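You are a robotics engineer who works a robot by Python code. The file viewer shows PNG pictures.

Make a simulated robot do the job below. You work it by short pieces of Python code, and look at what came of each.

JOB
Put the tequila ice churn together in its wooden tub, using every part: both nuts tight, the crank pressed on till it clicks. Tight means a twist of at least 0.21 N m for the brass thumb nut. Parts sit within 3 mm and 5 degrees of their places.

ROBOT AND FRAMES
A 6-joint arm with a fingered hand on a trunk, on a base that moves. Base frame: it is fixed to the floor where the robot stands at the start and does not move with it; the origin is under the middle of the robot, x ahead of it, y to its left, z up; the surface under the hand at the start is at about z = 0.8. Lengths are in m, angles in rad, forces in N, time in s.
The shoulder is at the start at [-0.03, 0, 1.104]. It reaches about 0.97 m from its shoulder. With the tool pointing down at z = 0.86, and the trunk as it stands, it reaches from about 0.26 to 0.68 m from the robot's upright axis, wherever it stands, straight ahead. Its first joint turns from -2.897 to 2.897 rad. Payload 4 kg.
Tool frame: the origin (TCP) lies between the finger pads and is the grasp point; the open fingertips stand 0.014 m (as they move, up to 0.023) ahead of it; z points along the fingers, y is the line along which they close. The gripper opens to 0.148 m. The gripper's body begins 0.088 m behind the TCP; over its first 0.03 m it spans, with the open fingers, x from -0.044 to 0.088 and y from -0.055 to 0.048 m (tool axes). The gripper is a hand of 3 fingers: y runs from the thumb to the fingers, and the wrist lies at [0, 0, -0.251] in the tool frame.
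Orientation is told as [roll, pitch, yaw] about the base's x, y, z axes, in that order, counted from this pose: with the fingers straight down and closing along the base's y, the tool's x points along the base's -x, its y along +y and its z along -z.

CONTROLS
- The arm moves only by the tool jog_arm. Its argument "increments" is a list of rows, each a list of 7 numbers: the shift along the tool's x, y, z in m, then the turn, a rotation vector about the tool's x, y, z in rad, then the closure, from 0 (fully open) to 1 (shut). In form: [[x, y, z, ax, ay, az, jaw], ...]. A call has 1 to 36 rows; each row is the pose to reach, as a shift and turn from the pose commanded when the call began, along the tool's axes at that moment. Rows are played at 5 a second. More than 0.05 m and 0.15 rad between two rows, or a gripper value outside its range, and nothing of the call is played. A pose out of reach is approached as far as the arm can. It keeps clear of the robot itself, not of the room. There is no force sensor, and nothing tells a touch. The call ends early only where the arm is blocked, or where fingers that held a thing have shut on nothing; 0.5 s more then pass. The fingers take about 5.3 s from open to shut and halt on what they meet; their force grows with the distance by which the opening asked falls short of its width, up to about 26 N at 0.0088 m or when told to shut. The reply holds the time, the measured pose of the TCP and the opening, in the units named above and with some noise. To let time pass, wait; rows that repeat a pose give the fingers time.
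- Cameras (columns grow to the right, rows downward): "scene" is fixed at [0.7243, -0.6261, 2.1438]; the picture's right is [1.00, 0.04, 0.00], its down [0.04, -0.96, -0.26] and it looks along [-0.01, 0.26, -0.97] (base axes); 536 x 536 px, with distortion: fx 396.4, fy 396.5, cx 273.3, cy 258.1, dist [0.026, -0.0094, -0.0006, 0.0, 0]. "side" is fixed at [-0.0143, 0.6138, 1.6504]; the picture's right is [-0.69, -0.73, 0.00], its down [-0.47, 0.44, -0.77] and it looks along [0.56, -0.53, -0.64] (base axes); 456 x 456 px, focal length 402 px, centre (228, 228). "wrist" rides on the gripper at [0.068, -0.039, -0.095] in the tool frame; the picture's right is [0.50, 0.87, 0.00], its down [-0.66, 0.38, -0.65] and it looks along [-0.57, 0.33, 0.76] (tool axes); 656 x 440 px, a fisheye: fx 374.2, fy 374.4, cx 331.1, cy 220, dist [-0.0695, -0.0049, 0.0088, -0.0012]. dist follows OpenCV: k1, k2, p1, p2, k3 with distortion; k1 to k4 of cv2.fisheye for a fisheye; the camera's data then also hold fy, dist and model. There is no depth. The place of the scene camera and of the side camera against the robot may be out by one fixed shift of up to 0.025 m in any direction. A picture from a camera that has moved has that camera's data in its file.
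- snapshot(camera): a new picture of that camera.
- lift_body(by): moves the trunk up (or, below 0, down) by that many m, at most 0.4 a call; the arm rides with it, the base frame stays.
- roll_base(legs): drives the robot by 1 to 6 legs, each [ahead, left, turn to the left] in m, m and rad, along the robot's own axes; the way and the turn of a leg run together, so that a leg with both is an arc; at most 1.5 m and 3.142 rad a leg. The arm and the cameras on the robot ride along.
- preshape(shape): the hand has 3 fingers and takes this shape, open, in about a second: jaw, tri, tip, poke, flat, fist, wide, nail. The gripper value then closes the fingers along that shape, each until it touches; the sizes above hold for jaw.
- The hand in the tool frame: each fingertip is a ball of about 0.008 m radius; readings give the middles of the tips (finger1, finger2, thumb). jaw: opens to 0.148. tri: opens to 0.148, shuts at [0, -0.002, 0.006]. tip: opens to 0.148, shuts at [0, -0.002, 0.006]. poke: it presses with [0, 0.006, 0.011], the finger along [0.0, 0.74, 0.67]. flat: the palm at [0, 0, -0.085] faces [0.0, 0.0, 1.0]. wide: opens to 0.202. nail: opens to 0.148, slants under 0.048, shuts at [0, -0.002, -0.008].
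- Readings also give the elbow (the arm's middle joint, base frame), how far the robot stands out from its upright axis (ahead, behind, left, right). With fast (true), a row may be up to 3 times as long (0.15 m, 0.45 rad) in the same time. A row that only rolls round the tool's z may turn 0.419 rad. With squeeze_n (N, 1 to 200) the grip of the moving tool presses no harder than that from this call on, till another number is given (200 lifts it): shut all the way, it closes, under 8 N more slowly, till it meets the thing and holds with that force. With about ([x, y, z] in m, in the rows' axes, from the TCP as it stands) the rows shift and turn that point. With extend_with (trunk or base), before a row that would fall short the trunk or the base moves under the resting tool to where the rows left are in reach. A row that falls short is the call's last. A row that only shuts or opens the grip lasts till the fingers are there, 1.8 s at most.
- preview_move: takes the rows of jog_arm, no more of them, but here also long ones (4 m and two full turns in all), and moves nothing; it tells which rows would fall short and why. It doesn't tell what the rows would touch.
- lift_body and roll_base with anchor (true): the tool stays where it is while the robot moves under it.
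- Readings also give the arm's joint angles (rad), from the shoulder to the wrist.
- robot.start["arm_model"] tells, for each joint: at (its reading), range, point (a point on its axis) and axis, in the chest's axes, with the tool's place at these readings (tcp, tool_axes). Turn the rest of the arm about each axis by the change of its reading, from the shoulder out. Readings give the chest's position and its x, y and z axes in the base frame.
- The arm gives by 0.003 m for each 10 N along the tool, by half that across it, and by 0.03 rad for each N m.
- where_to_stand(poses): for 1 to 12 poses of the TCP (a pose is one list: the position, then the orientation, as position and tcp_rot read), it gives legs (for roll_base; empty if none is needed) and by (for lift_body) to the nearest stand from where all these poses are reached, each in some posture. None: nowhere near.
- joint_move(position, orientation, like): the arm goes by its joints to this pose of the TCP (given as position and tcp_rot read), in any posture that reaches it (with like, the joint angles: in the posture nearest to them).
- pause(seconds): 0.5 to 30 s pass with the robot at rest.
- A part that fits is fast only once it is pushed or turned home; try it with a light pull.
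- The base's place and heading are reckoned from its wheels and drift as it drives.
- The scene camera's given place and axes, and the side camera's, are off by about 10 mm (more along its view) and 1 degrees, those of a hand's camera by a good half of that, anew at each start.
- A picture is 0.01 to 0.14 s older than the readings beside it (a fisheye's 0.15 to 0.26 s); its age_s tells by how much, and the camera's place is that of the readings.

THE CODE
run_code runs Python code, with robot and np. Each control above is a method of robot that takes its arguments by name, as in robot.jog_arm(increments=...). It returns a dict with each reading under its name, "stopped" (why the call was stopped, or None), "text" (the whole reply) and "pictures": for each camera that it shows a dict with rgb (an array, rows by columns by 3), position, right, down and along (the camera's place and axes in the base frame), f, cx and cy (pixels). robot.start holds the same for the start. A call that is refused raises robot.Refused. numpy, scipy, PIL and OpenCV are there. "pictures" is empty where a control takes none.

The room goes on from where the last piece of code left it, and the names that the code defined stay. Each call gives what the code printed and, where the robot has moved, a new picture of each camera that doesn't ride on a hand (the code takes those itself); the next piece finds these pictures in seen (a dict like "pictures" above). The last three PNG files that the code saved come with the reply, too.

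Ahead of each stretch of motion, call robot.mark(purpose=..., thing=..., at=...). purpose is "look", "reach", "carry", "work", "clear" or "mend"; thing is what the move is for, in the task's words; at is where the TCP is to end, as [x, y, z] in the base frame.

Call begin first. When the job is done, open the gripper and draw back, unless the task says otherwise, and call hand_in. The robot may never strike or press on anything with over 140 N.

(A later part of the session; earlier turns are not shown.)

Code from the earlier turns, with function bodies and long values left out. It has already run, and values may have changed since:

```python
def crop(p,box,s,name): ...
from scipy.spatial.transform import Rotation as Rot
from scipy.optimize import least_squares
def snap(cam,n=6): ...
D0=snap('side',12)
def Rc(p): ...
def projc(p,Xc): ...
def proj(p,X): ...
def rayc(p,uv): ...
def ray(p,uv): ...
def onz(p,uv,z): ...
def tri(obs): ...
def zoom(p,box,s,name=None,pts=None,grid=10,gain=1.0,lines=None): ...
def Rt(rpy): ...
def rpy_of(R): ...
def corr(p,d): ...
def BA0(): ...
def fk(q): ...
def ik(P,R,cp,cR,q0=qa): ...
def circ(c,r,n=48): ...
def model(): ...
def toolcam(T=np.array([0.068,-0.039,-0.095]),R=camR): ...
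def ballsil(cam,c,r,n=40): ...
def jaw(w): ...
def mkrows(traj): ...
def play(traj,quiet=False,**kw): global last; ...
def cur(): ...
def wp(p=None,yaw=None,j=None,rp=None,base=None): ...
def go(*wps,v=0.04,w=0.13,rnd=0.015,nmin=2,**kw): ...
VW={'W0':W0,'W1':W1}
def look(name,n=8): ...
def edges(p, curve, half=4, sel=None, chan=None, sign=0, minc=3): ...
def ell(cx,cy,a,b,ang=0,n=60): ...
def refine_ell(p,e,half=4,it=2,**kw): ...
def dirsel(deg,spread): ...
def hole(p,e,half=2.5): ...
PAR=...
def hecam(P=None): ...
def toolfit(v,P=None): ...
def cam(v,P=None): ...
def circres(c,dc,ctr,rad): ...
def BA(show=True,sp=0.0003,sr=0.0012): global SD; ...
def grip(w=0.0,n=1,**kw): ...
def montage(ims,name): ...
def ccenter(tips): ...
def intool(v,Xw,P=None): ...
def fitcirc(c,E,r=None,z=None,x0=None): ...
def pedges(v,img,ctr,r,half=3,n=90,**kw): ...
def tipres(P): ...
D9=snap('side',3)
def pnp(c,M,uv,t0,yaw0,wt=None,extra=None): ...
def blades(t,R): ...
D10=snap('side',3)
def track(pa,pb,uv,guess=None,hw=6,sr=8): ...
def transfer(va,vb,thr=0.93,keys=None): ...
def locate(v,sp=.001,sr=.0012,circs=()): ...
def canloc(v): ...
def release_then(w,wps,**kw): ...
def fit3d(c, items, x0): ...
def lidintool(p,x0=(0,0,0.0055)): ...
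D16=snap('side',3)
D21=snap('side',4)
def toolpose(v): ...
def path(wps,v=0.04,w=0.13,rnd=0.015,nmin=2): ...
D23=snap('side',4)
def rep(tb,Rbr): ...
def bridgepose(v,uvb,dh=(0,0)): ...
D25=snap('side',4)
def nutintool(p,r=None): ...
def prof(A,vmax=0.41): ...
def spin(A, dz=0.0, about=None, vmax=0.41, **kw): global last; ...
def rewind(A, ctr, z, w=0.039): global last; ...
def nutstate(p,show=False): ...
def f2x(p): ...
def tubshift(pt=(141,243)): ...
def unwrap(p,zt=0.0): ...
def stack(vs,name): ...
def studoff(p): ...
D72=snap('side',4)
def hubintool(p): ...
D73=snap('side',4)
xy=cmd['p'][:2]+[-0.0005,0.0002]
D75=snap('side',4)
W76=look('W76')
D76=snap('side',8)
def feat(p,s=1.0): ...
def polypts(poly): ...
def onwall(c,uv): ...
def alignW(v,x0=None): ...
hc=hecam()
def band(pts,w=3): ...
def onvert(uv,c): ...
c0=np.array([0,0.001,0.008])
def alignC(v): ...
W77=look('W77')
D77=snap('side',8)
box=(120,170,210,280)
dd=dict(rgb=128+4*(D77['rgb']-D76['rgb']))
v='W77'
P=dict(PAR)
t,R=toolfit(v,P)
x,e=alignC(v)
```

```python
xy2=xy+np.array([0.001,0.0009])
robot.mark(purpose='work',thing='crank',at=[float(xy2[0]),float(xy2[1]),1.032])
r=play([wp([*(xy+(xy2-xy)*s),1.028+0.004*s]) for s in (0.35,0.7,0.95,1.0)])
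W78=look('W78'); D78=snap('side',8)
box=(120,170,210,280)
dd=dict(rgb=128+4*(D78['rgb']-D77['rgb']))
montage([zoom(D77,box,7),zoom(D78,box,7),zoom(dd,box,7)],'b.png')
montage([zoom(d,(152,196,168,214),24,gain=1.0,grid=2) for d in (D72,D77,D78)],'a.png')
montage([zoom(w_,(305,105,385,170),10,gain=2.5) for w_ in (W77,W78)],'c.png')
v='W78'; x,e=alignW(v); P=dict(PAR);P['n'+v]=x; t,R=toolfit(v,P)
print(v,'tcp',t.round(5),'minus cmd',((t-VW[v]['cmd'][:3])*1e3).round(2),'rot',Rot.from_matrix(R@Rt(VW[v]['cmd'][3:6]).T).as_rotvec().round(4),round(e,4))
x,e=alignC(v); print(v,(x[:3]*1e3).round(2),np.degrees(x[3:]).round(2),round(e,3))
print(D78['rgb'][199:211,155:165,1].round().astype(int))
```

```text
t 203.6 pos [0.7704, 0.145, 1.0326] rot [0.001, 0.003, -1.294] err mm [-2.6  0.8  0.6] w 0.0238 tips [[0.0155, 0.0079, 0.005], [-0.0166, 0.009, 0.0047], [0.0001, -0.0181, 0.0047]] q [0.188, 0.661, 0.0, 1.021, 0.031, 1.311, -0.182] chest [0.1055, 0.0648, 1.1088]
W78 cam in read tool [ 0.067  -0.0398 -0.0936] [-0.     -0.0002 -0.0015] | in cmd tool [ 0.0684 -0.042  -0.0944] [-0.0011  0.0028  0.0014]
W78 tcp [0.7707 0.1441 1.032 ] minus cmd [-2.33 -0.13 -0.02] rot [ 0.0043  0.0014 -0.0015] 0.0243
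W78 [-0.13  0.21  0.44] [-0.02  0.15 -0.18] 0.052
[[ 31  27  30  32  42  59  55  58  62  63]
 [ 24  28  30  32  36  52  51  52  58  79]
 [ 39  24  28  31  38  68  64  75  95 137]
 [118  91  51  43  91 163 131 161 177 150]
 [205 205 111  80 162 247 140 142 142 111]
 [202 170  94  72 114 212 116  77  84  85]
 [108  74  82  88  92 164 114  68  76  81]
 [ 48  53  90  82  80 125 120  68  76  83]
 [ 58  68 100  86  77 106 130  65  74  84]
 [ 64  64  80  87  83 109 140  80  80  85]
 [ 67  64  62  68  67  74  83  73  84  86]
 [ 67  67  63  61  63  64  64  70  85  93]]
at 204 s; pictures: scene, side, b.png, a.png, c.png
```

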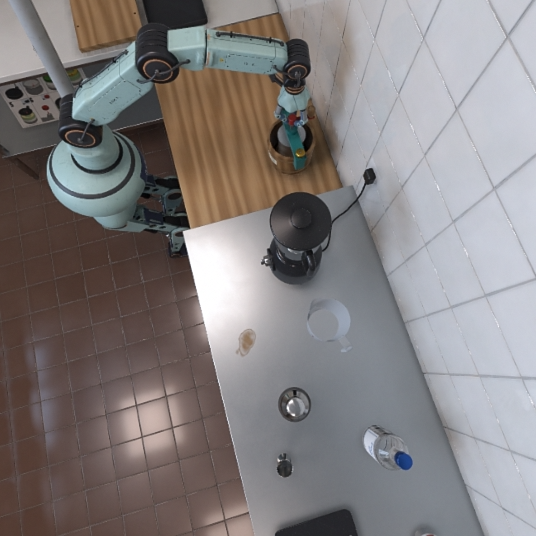

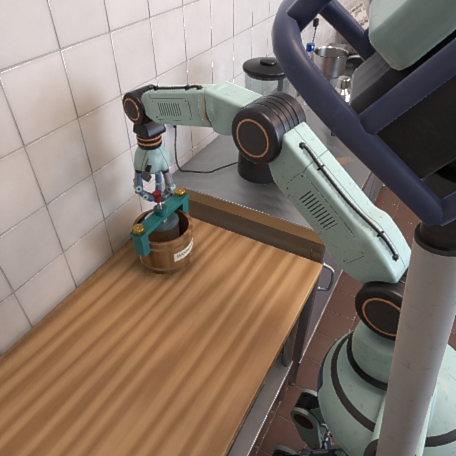

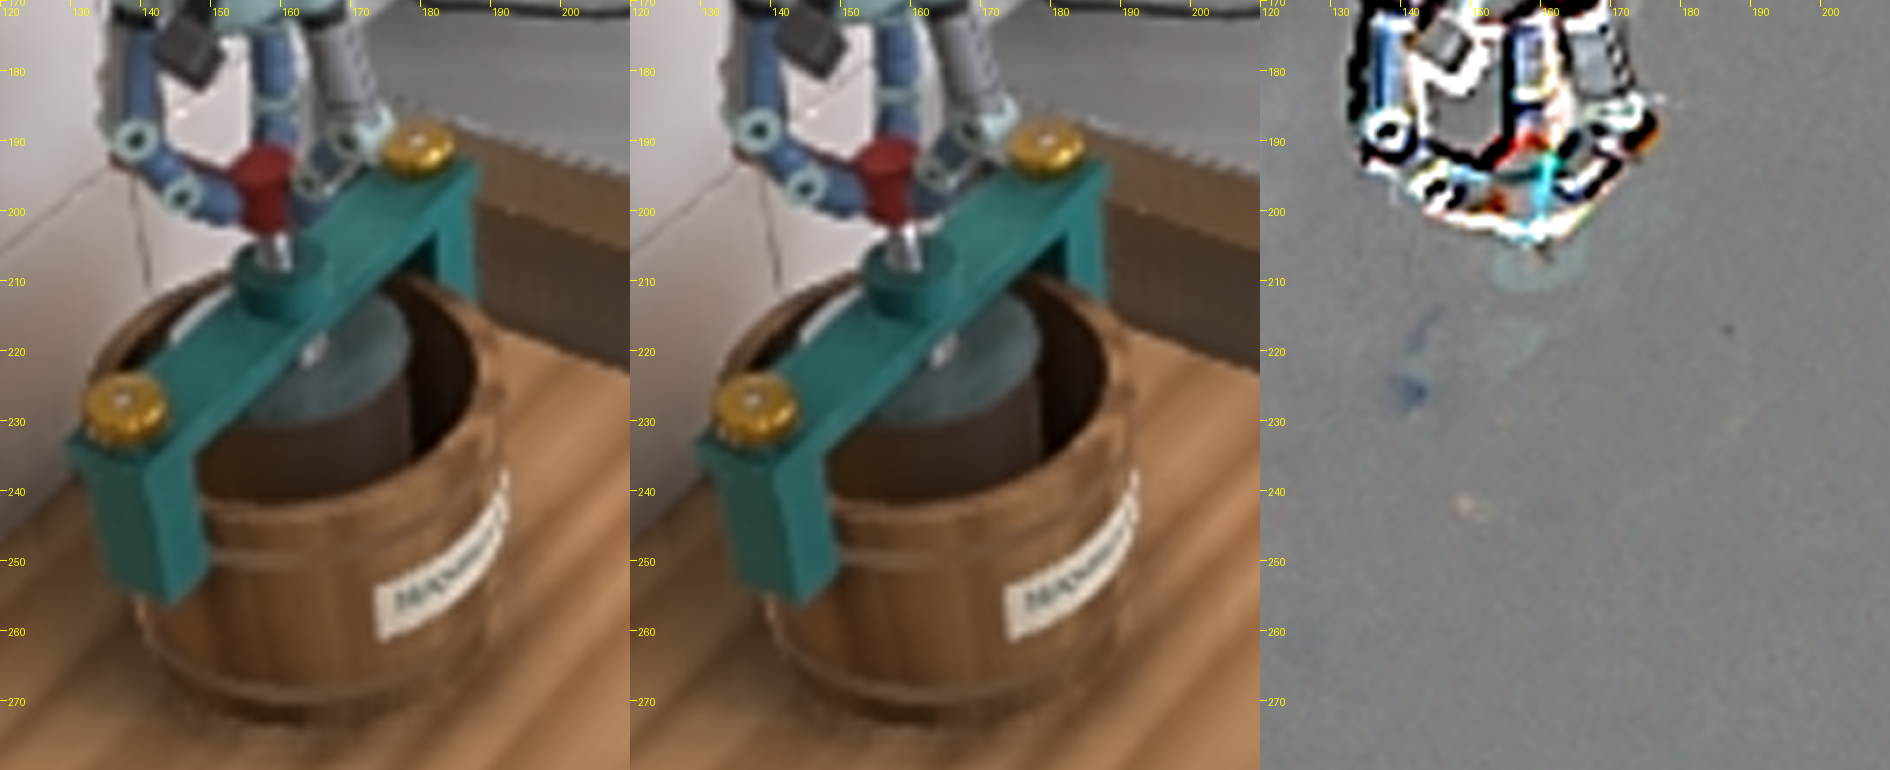

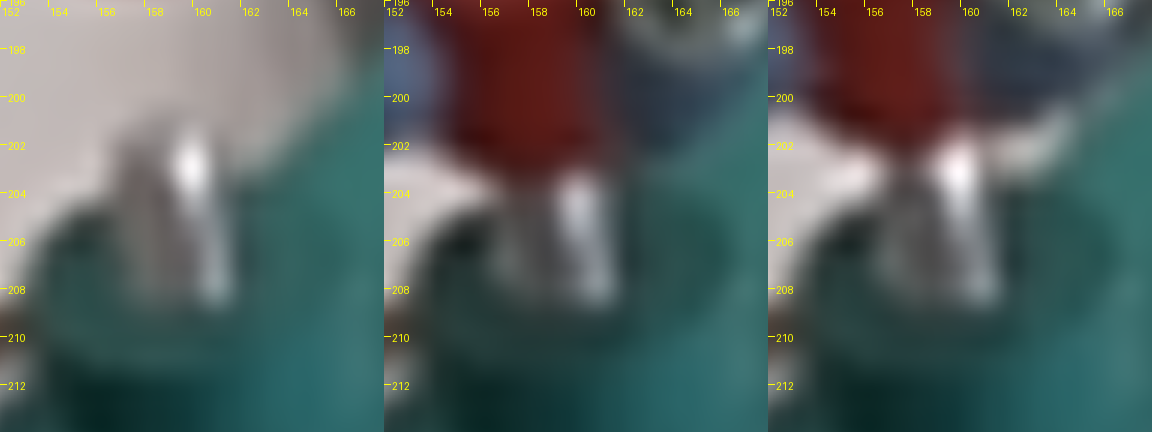

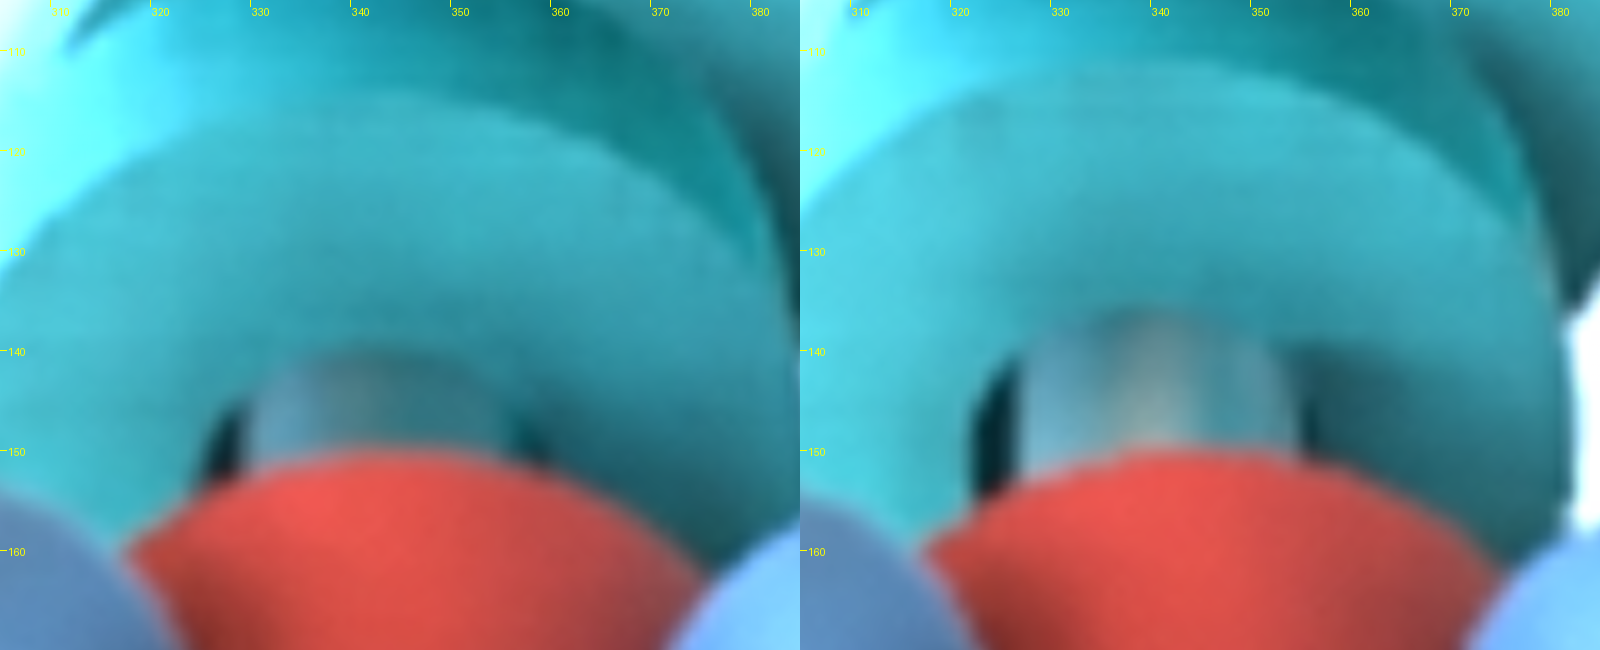

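```python
print('vanish',proj(hc,[[0,0,1e3]]), 'axis',proj(hc,[[0,0,-.004],[0,0,.02]]), hc['position'])
montage([zoom(VW['W70'],(290,80,530,300),4,gain=1.4,grid=20),zoom(W78,(290,130,530,370),4,gain=1.6,grid=20)],'a.png')
S78=snap('scene',8)
montage([zoom(D0,(182,265,224,305),16,grid=5),zoom(D72,(128,165,172,205),16,grid=5),zoom(S78,(275,100,325,145),14,grid=5)],'b.png')
for k in VW:
    if 'cmd' in VW[k] and int(k[1:])<70:
        c=cam(k); u=proj(c,[[0.59,0.15,0.81]])[0]; dd_=np.linalg.norm(c['position']-[0.59,0.15,0.81])
        if 40<u[0]<620 and 30<u[1]<410 and (np.array([0.59,0.15,0.81])-c['position'])@c['along']>0: print(k,u.round(),round(dd_,3),c['position'].round(3))
```

```text
vanish [[332.1113 -37.1112]] axis [[348.3659 222.9769]
 [346.1606 179.6235]] [ 0.0646 -0.0434 -0.0926]
W1 [197.  57.] 0.418 [0.418 0.181 1.19 ]
W21 [348. 293.] 0.275 [0.375 0.117 0.979]
W22 [354. 369.] 0.246 [0.372 0.115 0.918]
W27 [295. 327.] 0.253 [ 0.587 -0.063  0.946]
W28 [306. 379.] 0.233 [ 0.586 -0.062  0.907]
W29 [511. 179.] 0.422 [ 0.815 -0.025  1.121]
W30 [522. 196.] 0.401 [ 0.817 -0.025  1.09 ]
W31 [408. 259.] 0.412 [0.858 0.001 1.086]
W32 [510. 208.] 0.398 [ 0.821 -0.024  1.084]
W33 [512. 209.] 0.395 [ 0.82  -0.023  1.081]
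W34 [426. 258.] 0.406 [ 0.853 -0.004  1.078]
W35 [511. 212.] 0.394 [ 0.82  -0.024  1.078]
W36 [423. 261.] 0.406 [ 0.853 -0.006  1.077]
W37 [514. 214.] 0.394 [ 0.82  -0.024  1.078]
W38 [145. 200.] 0.386 [0.863 0.094 1.077]
W39 [146. 199.] 0.385 [0.861 0.094 1.077]
W40 [190. 234.] 0.394 [0.871 0.077 1.077]
W41 [430. 258.] 0.405 [ 0.85  -0.007  1.078]
W42 [513. 212.] 0.395 [ 0.82  -0.025  1.079]
W43 [108. 151.] 0.374 [0.847 0.109 1.079]
W44 [108. 151.] 0.373 [0.846 0.109 1.079]
W45 [147. 195.] 0.384 [0.859 0.095 1.078]
W46 [197. 235.] 0.395 [0.87  0.075 1.078]
W47 [255. 261.] 0.406 [0.877 0.051 1.079]
W48 [256. 262.] 0.404 [0.876 0.05  1.077]
W49 [185. 386.] 0.4 [0.287 0.374 0.946]
W50 [136. 403.] 0.379 [0.29  0.361 0.907]
W51 [521.  72.] 0.368 [0.787 0.168 1.12 ]
W52 [541.  89.] 0.335 [0.787 0.168 1.08 ]
W53 [505. 160.] 0.351 [0.812 0.194 1.079]
W54 [541.  89.] 0.334 [0.787 0.168 1.079]
W55 [505. 160.] 0.349 [0.809 0.193 1.078]
W56 [543.  90.] 0.332 [0.786 0.168 1.078]
W57 [506. 162.] 0.349 [0.81  0.194 1.077]
W60 [128.  32.] 0.315 [0.686 0.286 1.077]
W61 [138. 106.] 0.331 [0.711 0.303 1.077]
W62 [163. 153.] 0.342 [0.734 0.308 1.077]
W63 [198. 190.] 0.352 [0.757 0.308 1.077]
W64 [243. 217.] 0.359 [0.778 0.3   1.076]
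W65 [247. 218.] 0.361 [0.779 0.301 1.078]
at 204 s; pictures: a.png
```

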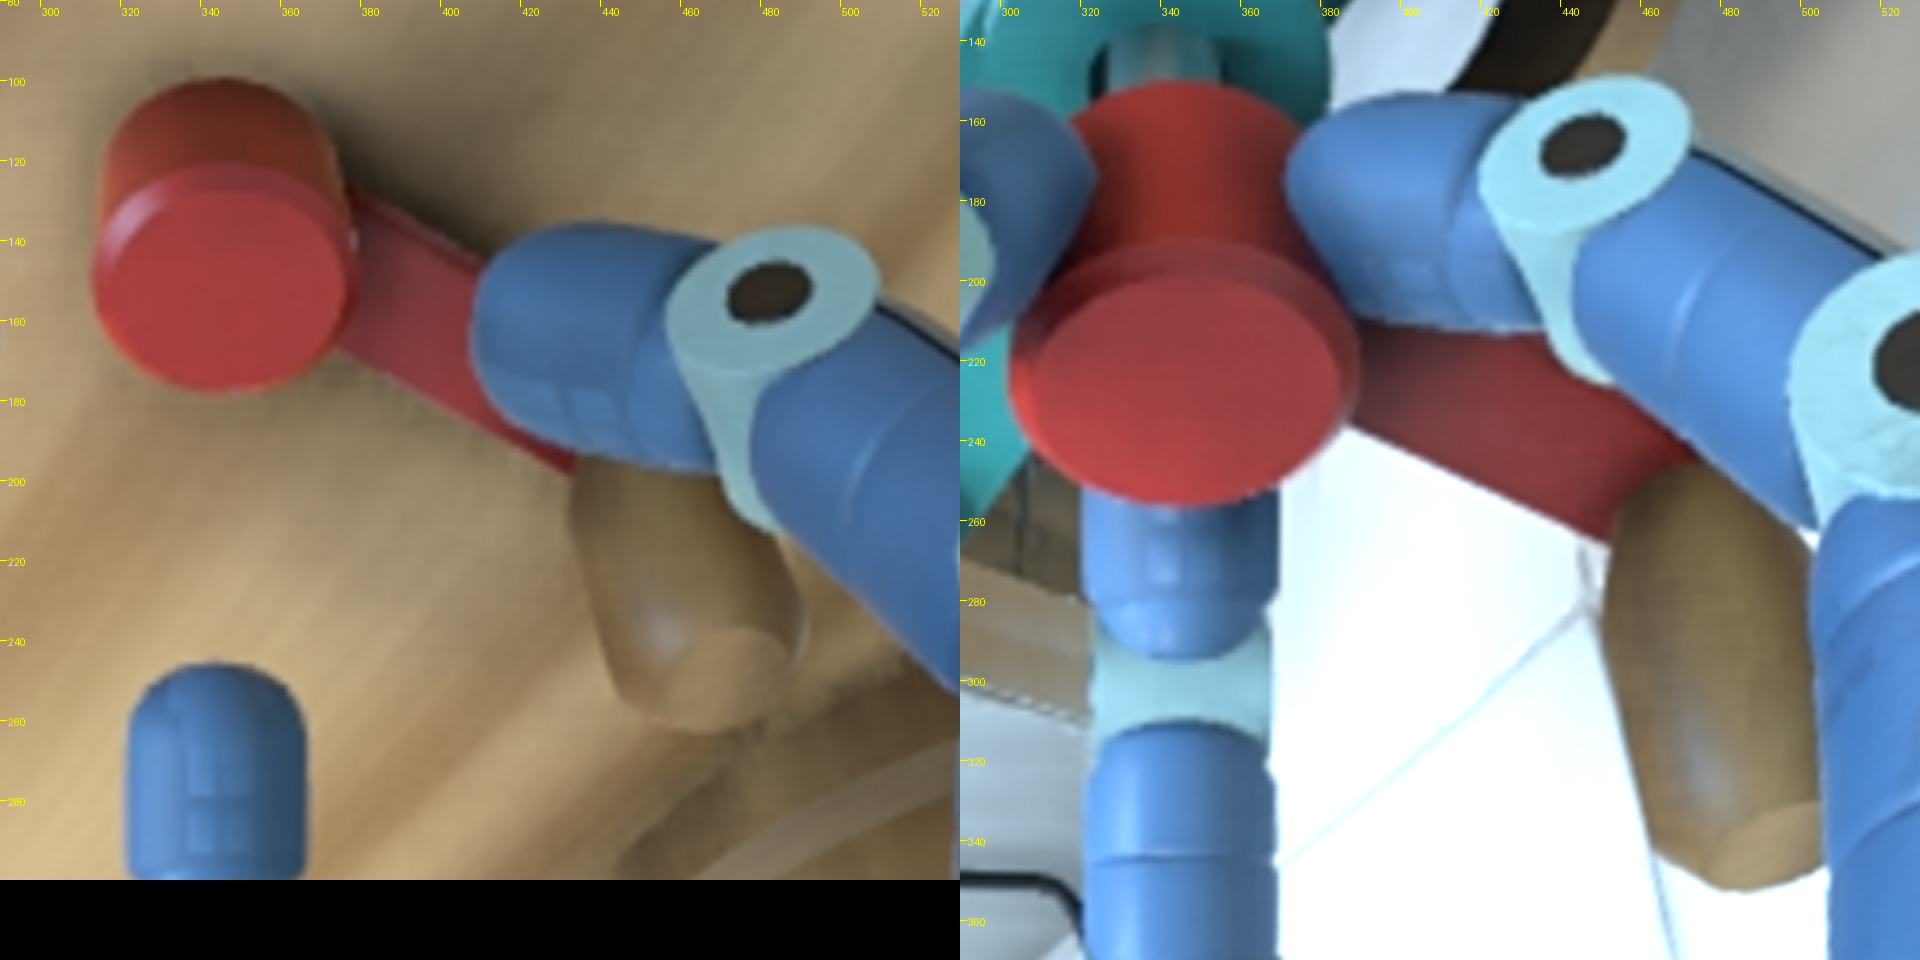

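```python
def cz(k,X,hw,hh,s,gain=1.4):
    u=proj(cam(k),[X])[0].round(); return zoom(VW[k],(u[0]-hw,u[1]-hh,u[0]+hw,u[1]+hh),s,gain=gain,grid=20)
montage([cz(k,[0.59,0.15,0.818],85,65,5.5) for k in ('W27','W28')],'k1.png')
montage([cz(k,[0.59,0.15,0.818],60,50,5.3) for k in ('W21','W49','W50')],'k2.png')
montage([zoom(D0,(182,265,224,305),15,grid=5),zoom(D72,(128,165,172,205),15,grid=5),zoom(S78,(275,100,325,145),12,grid=5)],'k3.png')
```

```text
at 204 s; pictures: k1.png, k2.png, k3.png
```

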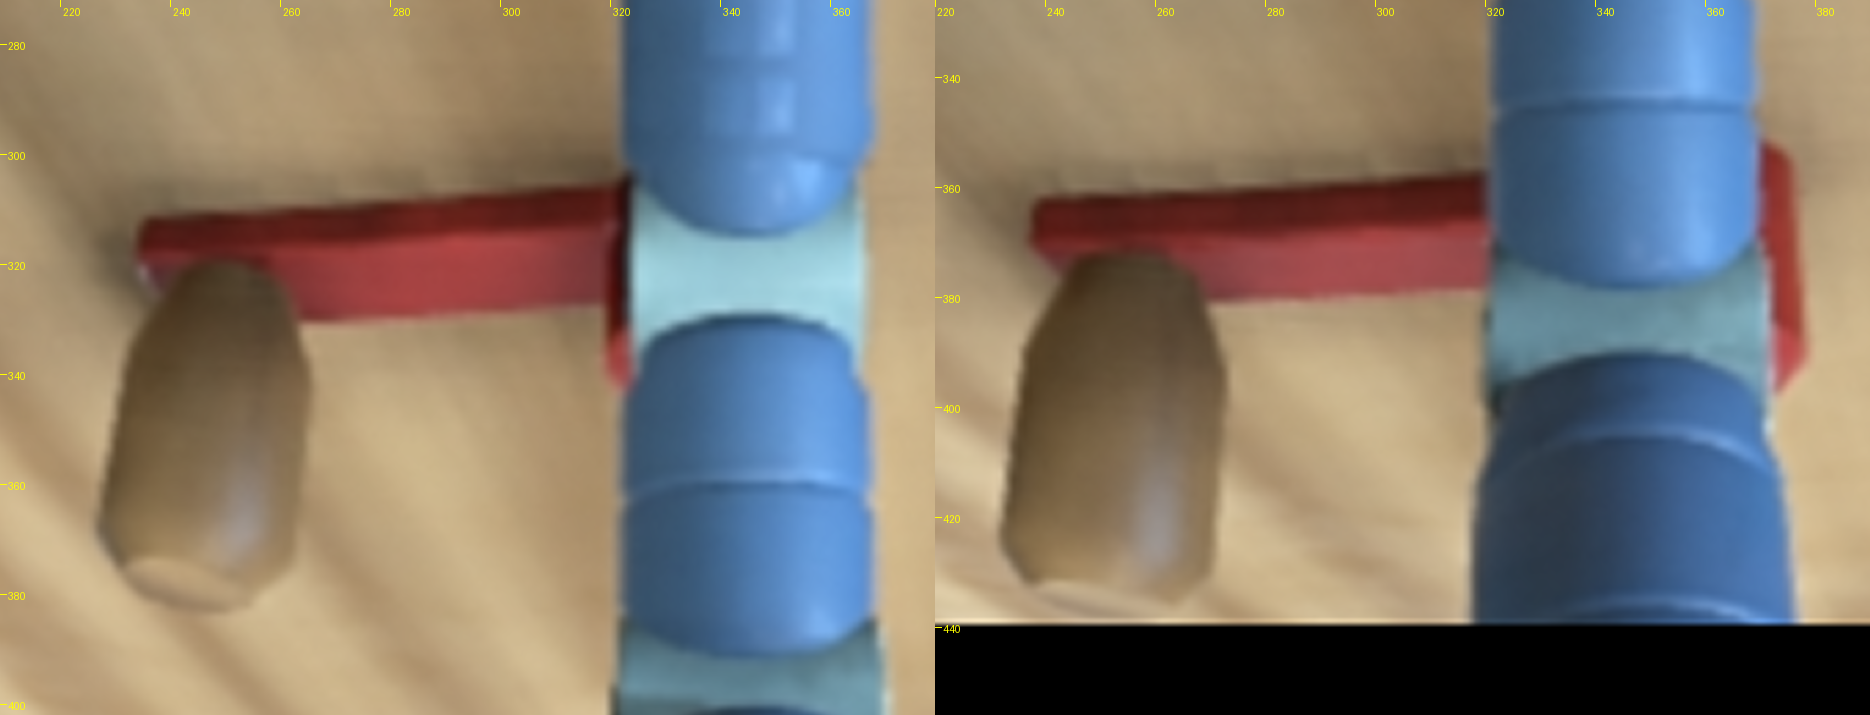

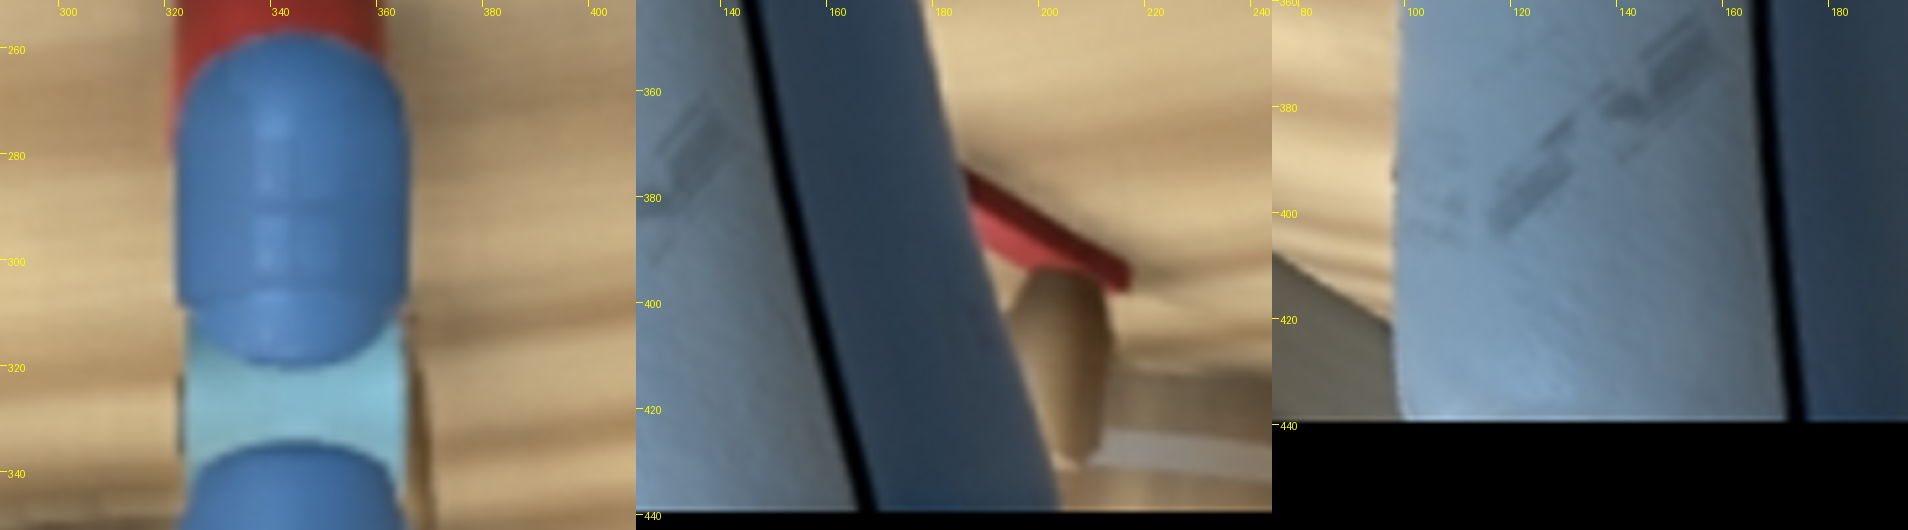

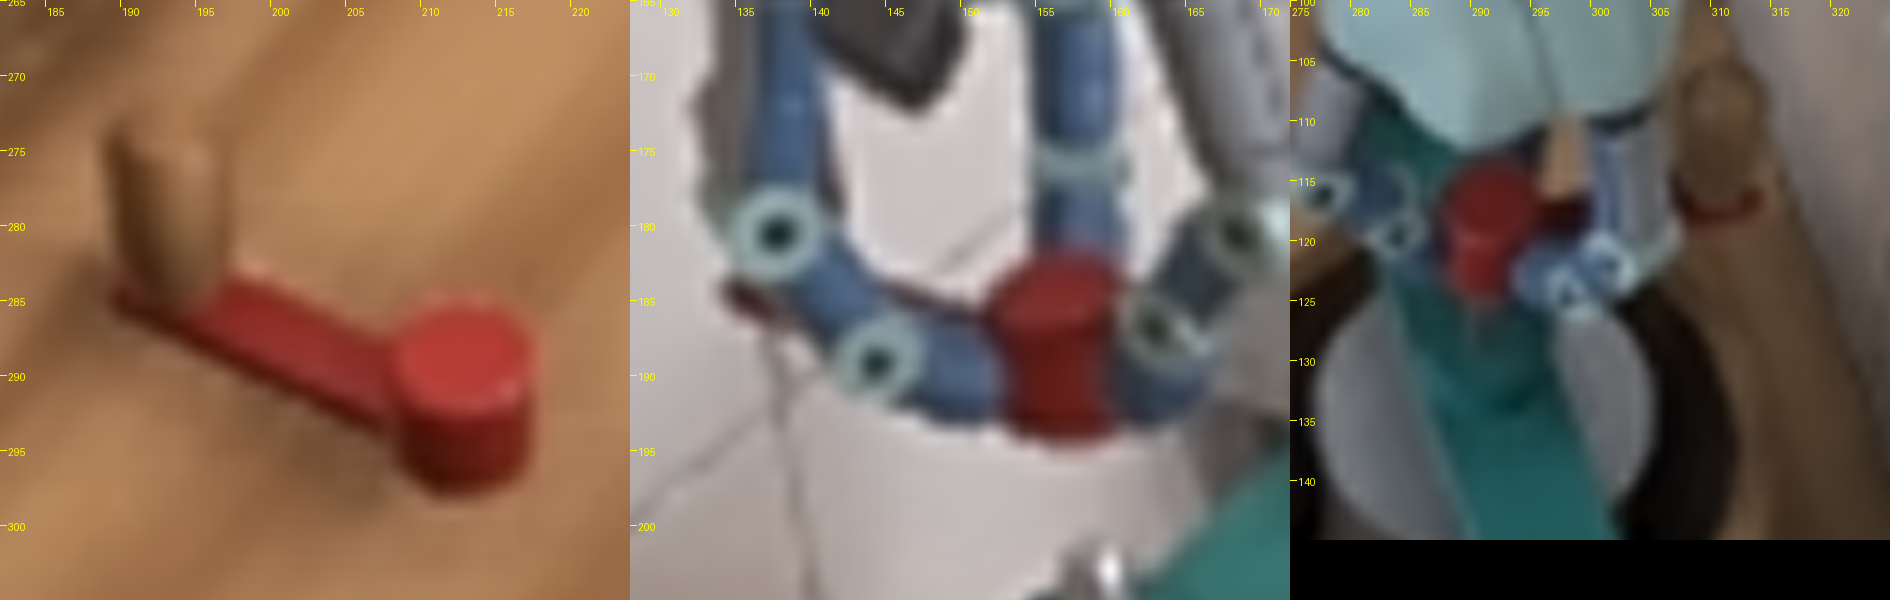

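```python
for v in ('W72','W73','W74','W75','W77','W78'):
    if v!='W72': PAR['n'+v]=alignW(v)[0]
    print(v,toolfit(v)[0].round(4))
# hub on the table
p=VW['W70']
Et70,e=refine_ell(p,(345.7,152.5,30.3,25.3,-3),2,it=2,chan=(1,0,0),minc=1.0,sel=lambda q,n:n[1]<-0.75 or (n[0]>0.3 and n[1]<0.5) or n[1]>0.9)
Eb70=edges(p,ell(344.5,125,29.5,26),3,sel=lambda q,n:n[1]<-0.35,chan=(-.5,1,0),minc=1)
cb,rb,s=fitcirc(cam('W70'),Eb70,z=0.798,x0=[.56,.141,.013]); print('bottom',cb,rb,s)
for z in (0.820,0.822,0.824,0.826): print('top',fitcirc(cam('W70'),Et70,z=z,x0=[.56,.141,.012]))
Htop=[('W70',(471.5,249)),('W27',(243,378)),('W49',(207.5,429.5))]
ims=[zoom(p,(300,90,400,190),6,pts=np.vstack([Et70,Eb70]),gain=1.4)]
BE={}
for v in ('W26','W72','W78','W65'):
    E=edges(VW[v],proj(cam(v),circ([0.7709,0.1415,0.985],0.019,90))[:-1],3,minc=1.5); BE[v]=E
    u=proj(cam(v),[[0.7709,0.1415,0.985]])[0].round()
    ims.append(zoom(VW[v],(u[0]-50,u[1]-50,u[0]+50,u[1]+50),6,pts=E,gain=1.6,lines=[proj(cam(v),circ([0.7709,0.1415,0.985],0.019)),proj(cam(v),circ([0.7709,0.1415,1.0035],0.0042))]))
montage(ims[:3],'k1.png');montage(ims[3:],'k2.png')
```

```text
W72 [0.7687 0.1423 1.0551]
W73 [0.7704 0.1435 1.0173]
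W74 [0.7702 0.1432 1.0053]
W75 [0.7703 0.1432 1.0043]
W77 [0.77   0.1429 1.0279]
W78 [0.7707 0.1441 1.032 ]
bottom [0.5599 0.141  0.798 ] 0.013643499557938749 0.21212917317014865
top (array([0.5616, 0.1395, 0.82  ]), np.float64(0.012459269919608952), np.float64(0.5130136306304253))
top (array([0.5607, 0.1402, 0.822 ]), np.float64(0.012274922763252222), np.float64(0.5130136620952748))
top (array([0.5598, 0.141 , 0.824 ]), np.float64(0.012090575129420326), np.float64(0.5130135720874264))
top (array([0.5588, 0.1417, 0.826 ]), np.float64(0.011906228653913626), np.float64(0.5130137806961251))
at 204 s; pictures: k1.png, k2.png
```

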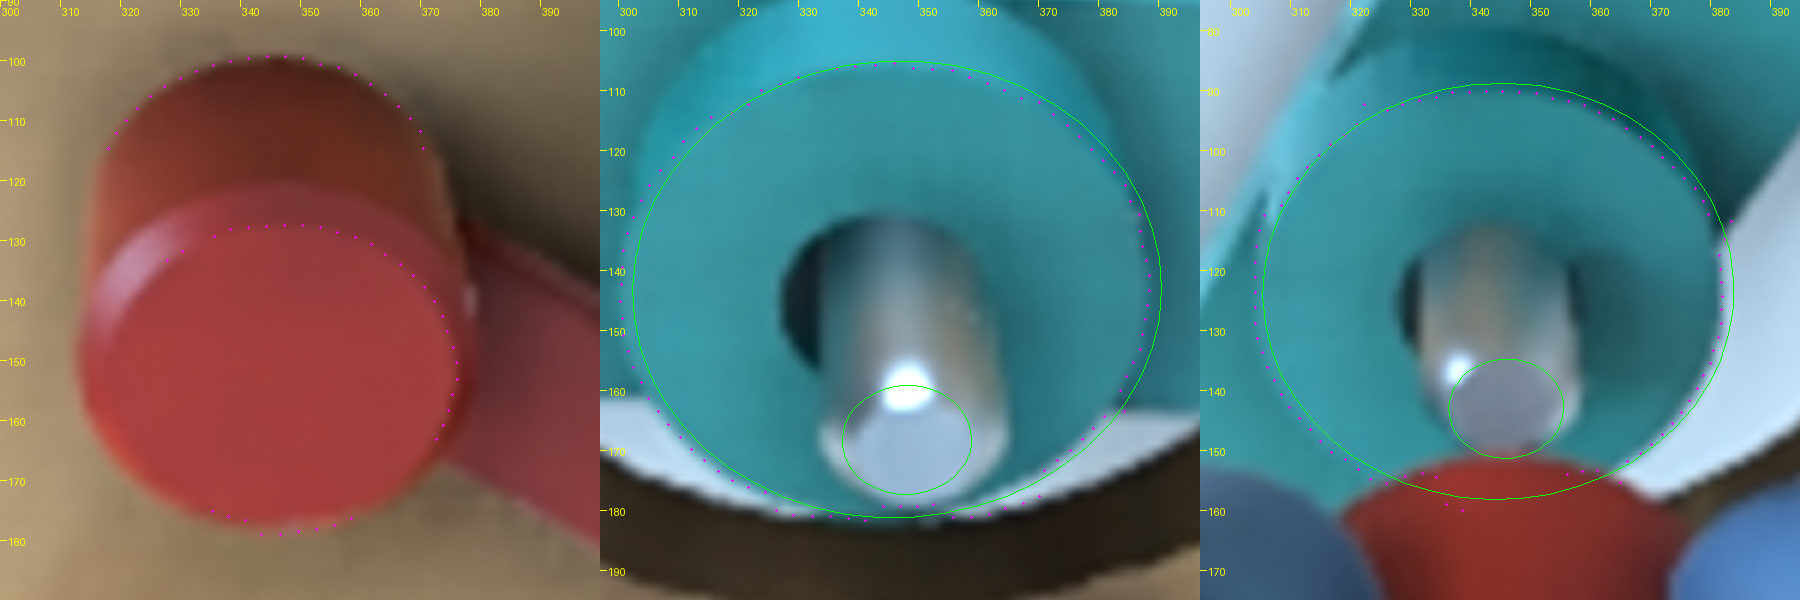

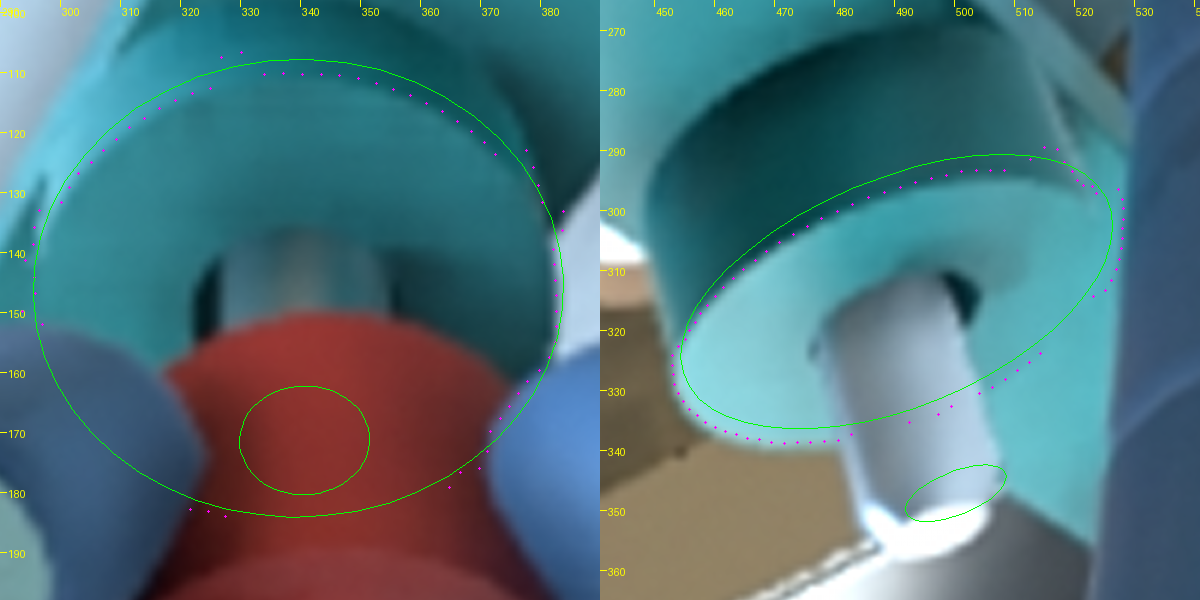

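```python
sels={'W26':lambda q,n:n[1]<0.8,'W72':lambda q,n:n[1]<0.65 and not(n[0]<-0.3 and n[1]<-0.2),'W65':lambda q,n:not(478<q[0]<508 and q[1]>320)}
FB={}
for v in ('W26','W72','W65'):
    c=cam(v); ctr=np.array([0.7705,0.1415,0.986])
    for it in range(3):
        E=edges(VW[v],proj(c,circ(ctr,0.019,120))[:-1],2.5 if it==0 else 1.5,minc=1.0,sel=sels[v]); ctr,_,s=fitcirc(c,E,r=0.019,x0=ctr)
    FB[v]=(ctr,E); print(v,ctr.round(4),round(s,2),[ (np.round(fitcirc(c,E,z=z,x0=[.77,.141,.019])[0][:2],4),round(fitcirc(c,E,z=z,x0=[.77,.141,.019])[1],5)) for z in (0.985,0.987)])
# hub pose in tool
def hubedges(p,cc,x):
    R=Rot.from_rotvec([x[3],x[4],0]).as_matrix(); out=[]
    sg=1 if cc is hc else -1
    for r_,o,sel,ch in ((HB[0],0,lambda q,n:n[1]<-0.72 if sg>0 else n[1]<-0.35,(-.5,1,0)),(HB[0],-sg*HB[1],lambda q,n:(n[0]<-0.9 and n[1]>0) or n[1]<-0.8 or (n[0]>0.85 and n[1]>0),(1,-.5,0)),(HB[2],-sg*HB[3],lambda q,n:n[1]<-0.6 or n[1]>0.9 or n[0]>0.4 and n[1]<.3,(1,-.5,0))):
        E=edges(p,proj(cc,circ([0,0,o],r_,120)@R.T+x[:3])[:-1],2.0,sel=sel,chan=ch,minc=0.8); out.append((E,r_,o))
    return out
HB=[0.0136,0.023,0.012,0.026]
x=np.r_[cb,0,0]; c=cam('W70')
for it in range(3):
    it70=hubedges(VW['W70'],c,x); dcs=[rayc(c,E) for E,_,_ in it70]
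    s=least_squares(lambda y:np.concatenate([circres(c,dcs[0],np.r_[y[:2],.798],y[2]),circres(c,dcs[1],np.r_[y[:2],.798+y[3]],y[2]),circres(c,dcs[2],np.r_[y[:2],.798+y[5]],y[4])]),np.r_[x[:2],HB],x_scale=.001,loss='soft_l1',f_scale=.3)
    x[:2]=s.x[:2]; HB=list(s.x[2:])
print('hub',s.x.round(5),s.fun.std())
ims=[zoom(VW['W70'],(295,85,395,205),5,pts=np.vstack([e[0] for e in it70]),gain=1.4)]
HP={}
for v in ('W71','W72','W73','W74','W75','W76','W77','W78'):
    x=np.array([-0.001,0.0,0.021,0,0])
    for it in range(4): its=hubedges(VW[v],hc,x); x,sd=fit3d(hc,its,x[:3])
    HP[v]=x; t,R=toolfit(v); print(v,(x[:3]*1e3).round(2),np.degrees(x[3:]).round(2),sd,'world bottom',(t+R@x[:3]).round(4))
    if v in('W72','W78'): ims.append(zoom(VW[v],(295,145,395,265),5,pts=np.vstack([e[0] for e in its]),gain=1.8))
montage(ims,'k1.png')
```

```text
W26 [0.7715 0.1407 0.9849] 0.28 [(array([0.7714, 0.1406]), np.float64(0.01899)), (array([0.7704, 0.1402]), np.float64(0.01872))]
W72 [0.771  0.1404 0.9842] 0.22 [(array([0.7707, 0.1406]), np.float64(0.0189)), (array([0.77  , 0.1413]), np.float64(0.01867))]
W65 [0.7704 0.1435 0.988 ] 0.52 [(array([0.7701, 0.1383]), np.float64(0.01963)), (array([0.7703, 0.1418]), np.float64(0.0192))]
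hub [0.5597 0.1411 0.0135 0.0226 0.0121 0.0262] 0.37374063716302336
W71 [-1.3   0.33 20.05] [ 1.1  -0.22] 0.53 world bottom [0.5614 0.1411 0.798 ]
W72 [-1.28  0.13 19.9 ] [ 0.94 -0.32] 0.52 world bottom [0.7692 0.1411 1.0352]
W73 [-0.94 -0.1  19.71] [ 0.54 -0.2 ] 0.51 world bottom [0.7705 0.1427 0.9976]
W74 [-1.16 -0.35 19.3 ] [ 0.67 -0.12] 0.54 world bottom [0.7702 0.142  0.986 ]
W75 [-2.29  0.82 20.23] [-3.1  -3.81] 0.72 world bottom [0.7718 0.1413 0.984 ]
W76 [-0.84 -0.4  19.35] [-0.17  0.33] 0.5 world bottom [0.77   0.142  0.9893]
W77 [-0.94 -0.35 19.43] [-0.04 -0.01] 0.5 world bottom [0.7699 0.142  1.0085]
W78 [-0.91 -0.36 19.54] [-0.07  0.05] 0.49 world bottom [0.7706 0.1432 1.0124]
at 204 s; pictures: k1.png
```

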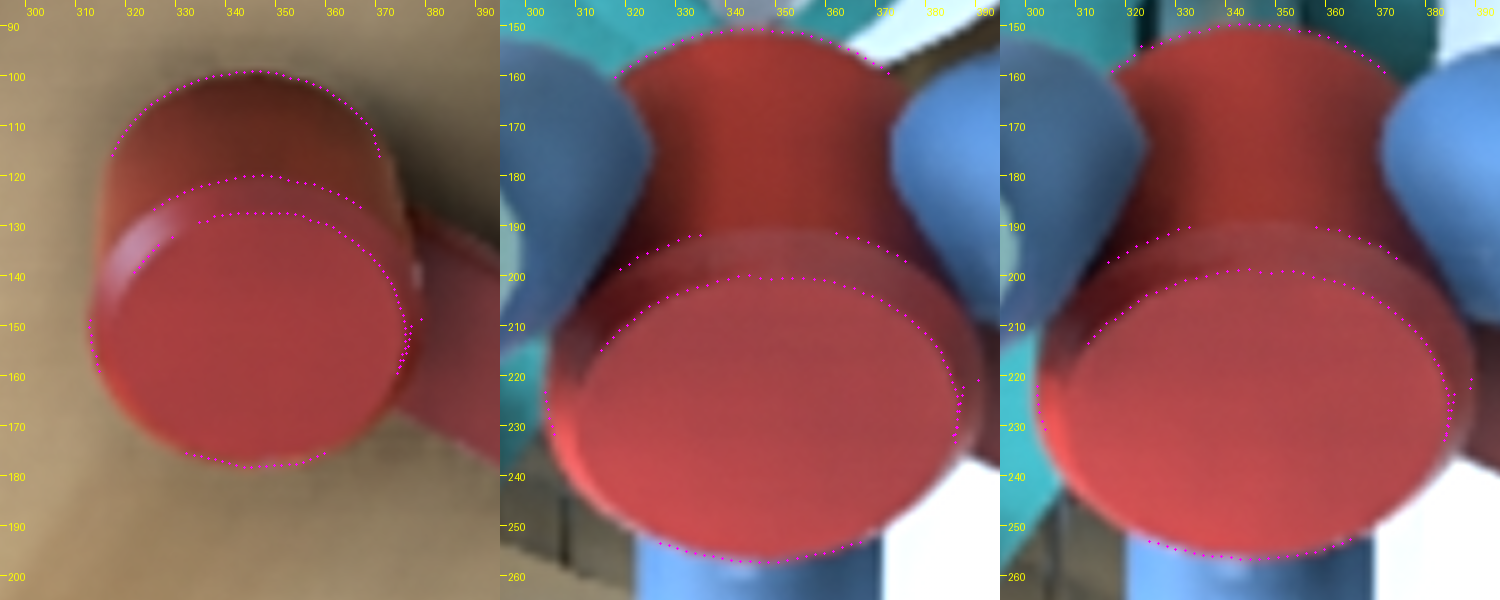

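```python
PAR['n'+'W72old']=PAR['nW72'].copy()
x72,e=alignW('W72',np.array([0,0.001,0.001,0,0,0.])); print(x72,e); PAR['nW72']=x72; print(toolfit('W72')[0])
y=np.array([0.7705,0.142,0.986,0.019])
sel2={'W72':sels['W72'],'W78':lambda q,n:q[1]<152 and not(-0.85<n[0]<-0.3),'W77':lambda q,n:q[1]<152 and not(-0.85<n[0]<-0.3),'W73':lambda q,n:q[1]<151,'W76':lambda q,n:q[1]<151,'W74':lambda q,n:q[1]<153,'W75':lambda q,n:q[1]<153}
for it in range(3):
    ED={v:rayc(hc,edges(VW[v],proj(cam(v),circ(y[:3],y[3],120))[:-1],3 if it==0 else 1.5,minc=1.0,sel=sel2[v])) for v in sel2}
    s=least_squares(lambda y:np.concatenate([circres(cam(v),ED[v],y[:3],y[3]) for v in ED]),y,x_scale=.001,loss='soft_l1',f_scale=.3); y=s.x
print(y.round(5),s.fun.std(),np.sqrt(np.diag(np.linalg.inv(s.jac.T@s.jac)))*.3)
boss=y.copy()
for v in ED: print(v,circres(cam(v),ED[v],y[:3],y[3]).mean().round(2))
print('shaft top W72',onz(cam('W72'),np.array([[344.7,142.3]]),y[2]+0.019))
print('shaft at boss W78',onz(cam('W78'),np.array([[326.5,148],[355,148]]),y[2]).mean(0))
```

```text
[ 0.0007  0.0007  0.0015  0.0022  0.0015 -0.0002] 0.042803493702093874
[0.7692 0.1426 1.0569]
[0.7718 0.1404 0.9849 0.0191] 0.29761312121111816 [0.0001 0.0001 0.0002 0.    ]
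W72 0.11
W78 -0.05
W77 -0.09
W73 0.1
W76 0.11
W74 -0.07
W75 0.0
shaft top W72 [[0.7712 0.1413 1.0039]]
shaft at boss W78 [0.7712 0.1418 0.9849]
at 204 s; pictures: none, as the robot has not moved
```

```python
xy3=np.array([0.7734,0.1427])
robot.mark(purpose='work',thing='crank',at=[0.7714,0.1425,1.005])
def state(v):
    x,e=alignW(v); PAR['n'+v]=x; t,R=toolfit(v); xc,e2=alignC(v)
    hb=Rot.from_rotvec(xc[3:]).apply(np.array([-0.0009,-0.0004,0.01935])-c0)+c0+xc[:3]
    print(v,'cmd z',VW[v]['cmd'][2].round(4),'tcp-cmd',((t-VW[v]['cmd'][:3])*1e3).round(2),'rot',Rot.from_matrix(R@Rt(VW[v]['cmd'][3:6]).T).as_rotvec().round(4),'ingrip',(xc[:3]*1e3).round(2),np.degrees(xc[3:]).round(2),'hub-boss',((t+R@hb-boss[:3])*1e3).round(2),'read z',VW[v]['rd']['position'][2],'t',VW[v]['rd']['clock'])
r=play([wp([*(xy2+(xy3-xy2)*s),z]) for s,z in ((0.6,1.030),(1,1.027),(1,1.024),(1,1.021),(1,1.017),(1,1.0135),(1,1.0115),(1,1.011))],quiet=True)
n=79; names=[]
def shot():
    global n
    v='W%d'%n; n+=1; p=snap('wrist',4); p['rd']=last; p['cmd']=cur(); VW[v]=p; globals()['D'+v[1:]]=snap('side',4); names.append(v)
shot()
if last['position'][2]<1.014:
    for z in (1.0093,1.0076,1.0059,1.0042,1.0025):
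        play([wp([*xy3,z+0.0003]),wp([*xy3,z])],quiet=True); shot()
for v in ['W73','W74','W75','W76']+names: state(v)
montage([zoom(VW[v],(310,115,380,175),4.5,gain=2) for v in names],'k1.png')
```

```text
W73 cmd z 1.0175 tcp-cmd [-2.13  0.44 -0.18] rot [ 0.0031  0.0016 -0.0023] ingrip [0.02 0.45 0.43] [ 0.62 -0.35 -0.65] hub-boss [-1.26  2.23 12.7 ] read z 1.0175 t 197.0
W74 cmd z 1.002 tcp-cmd [-1.84 -0.14  3.3 ] rot [ 0.0036 -0.0011 -0.0024] ingrip [-0.15  0.34 -0.06] [ 0.5   0.07 -0.51] hub-boss [-1.48  1.76  1.17] read z 1.0041 t 198.6
W75 cmd z 0.9955 tcp-cmd [-1.74 -0.09  8.75] rot [ 0.003  -0.0041 -0.0026] ingrip [-0.14  0.22 -0.99] [ 0.69  0.16 -0.5 ] hub-boss [-1.49  1.77  1.05] read z 1.0043 t 199.8
W76 cmd z 1.01 tcp-cmd [-1.83 -0.39 -1.39] rot [ 0.0032  0.0009 -0.0025] ingrip [0. 0. 0.] [0. 0. 0.] hub-boss [-1.79  1.57  4.4 ] read z 1.0091 t 201.0
W79 cmd z 1.011 tcp-cmd [-2.14 -0.58  1.15] rot [ 0.0052  0.0018 -0.0012] ingrip [ 0.17 -0.19  0.12] [ 0.2  -0.01 -0.64] hub-boss [-1.01  0.91  7.82] read z 1.0108 t 205.4
W80 cmd z 1.0093 tcp-cmd [-2.13  0.56  0.27] rot [ 0.0048  0.0012 -0.0014] ingrip [ 0.1  -0.17  0.21] [ 0.16  0.14 -0.63] hub-boss [-0.94  2.01  5.15] read z 1.0107 t 206.1
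W81 cmd z 1.0076 tcp-cmd [-2.12 -0.32  1.76] rot [ 0.0046  0.0009 -0.0015] ingrip [ 0.13 -0.22  0.12] [ 0.17 -0.11 -0.45] hub-boss [-0.99  1.1   5.04] read z 1.0073 t 206.6
W82 cmd z 1.0059 tcp-cmd [-2.03  0.54  1.02] rot [ 0.0051  0.0013 -0.0016] ingrip [ 0.04 -0.19  0.24] [ 0.13  0.03 -0.44] hub-boss [-0.84  1.93  2.47] read z 1.0052 t 207.2
W83 cmd z 1.0042 tcp-cmd [-2.1   0.12  2.02] rot [ 0.0045  0.0002 -0.0017] ingrip [ 0.05 -0.13  0.05] [ 0.36 -0.01 -0.45] hub-boss [-0.88  1.49  1.96] read z 1.0047 t 207.7
W84 cmd z 1.0025 tcp-cmd [-2.61 -0.11  3.09] rot [ 0.0049 -0.0006 -0.0015] ingrip [-0.01 -0.05 -0.05] [ 0.36 -0.   -0.49] hub-boss [-1.28  1.23  1.44] read z 1.0039 t 208.2
at 208 s; pictures: scene, side, k1.png
```

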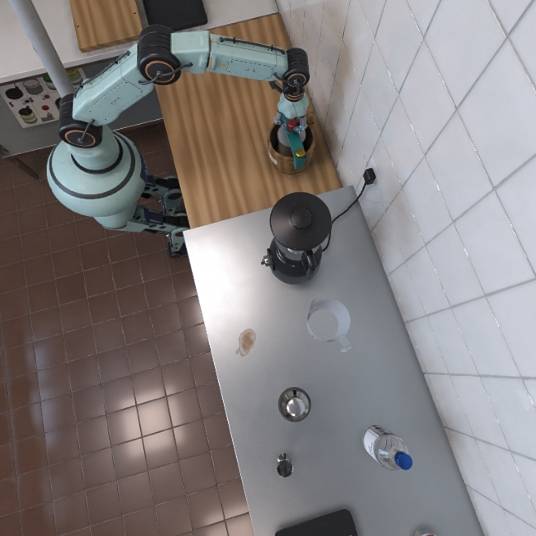

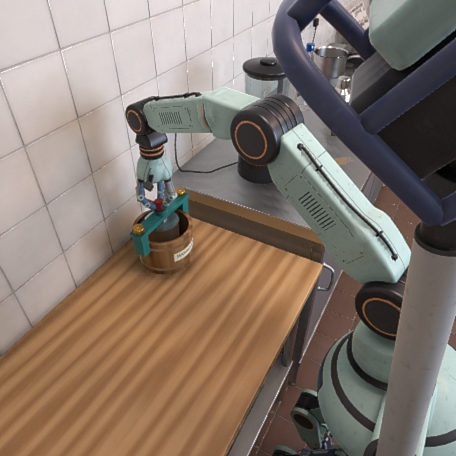

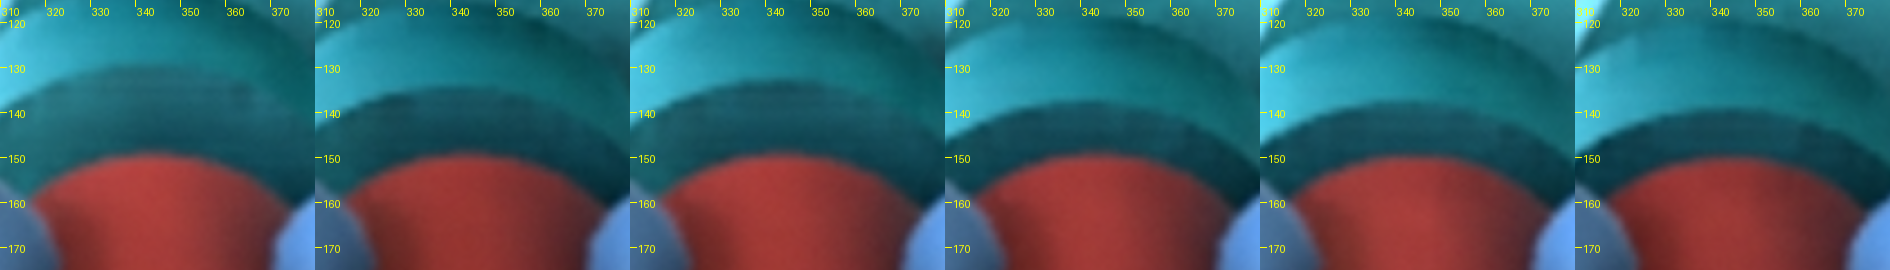

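```python
names=[]
for z in (0.9995,0.9955,0.9915,0.988):
    play([wp([*xy3,z+0.001]),wp([*xy3,z])],quiet=True); shot(); state(names[-1])
    if last['position'][2]<1.0005: print('slipping or gone down'); break
montage([zoom(VW[v],(295,115,395,275),4,gain=2) for v in names],'k1.png')
montage([zoom(d,(148,190,172,218),16,gain=1.3,grid=5) for d in (D75,D84,globals()['D'+names[-1][1:]])],'k2.png')
print(last['fingertips'],last['grip_width'])
```

```text
W85 cmd z 0.9995 tcp-cmd [-2.62 -0.04  5.41] rot [ 0.0055 -0.0013 -0.0013] ingrip [ 0.1  -0.07 -0.32] [ 0.52  0.05 -0.39] hub-boss [-1.36  1.42  1.02] read z 1.0035 t 208.7
W86 cmd z 0.9955 tcp-cmd [-2.27 -0.02  8.69] rot [ 0.006  -0.0032 -0.0015] ingrip [ 0.03 -0.14 -0.84] [ 0.54  0.12 -0.5 ] hub-boss [-1.03  1.37  0.83] read z 1.0038 t 209.3
W87 cmd z 0.9915 tcp-cmd [-2.47 -0.08 12.26] rot [ 0.0061 -0.0051 -0.001 ] ingrip [ 0.07 -0.12 -1.34] [ 0.64  0.1  -0.48] hub-boss [-1.21  1.34  0.9 ] read z 1.0033 t 209.8
W88 cmd z 0.988 tcp-cmd [-2.89 -0.17 15.04] rot [ 0.0063 -0.0081 -0.0015] ingrip [ 0.07  0.36 -2.07] [ 0.84  0.23 -0.51] hub-boss [-1.16  1.4   0.93] read z 1.0003 t 210.5
slipping or gone down
[[0.0144, 0.0093, 0.004], [-0.0148, 0.0103, 0.0043], [0.0001, -0.0181, 0.0047]] 0.0251
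at 210 s; pictures: scene, side, k1.png, k2.png
```

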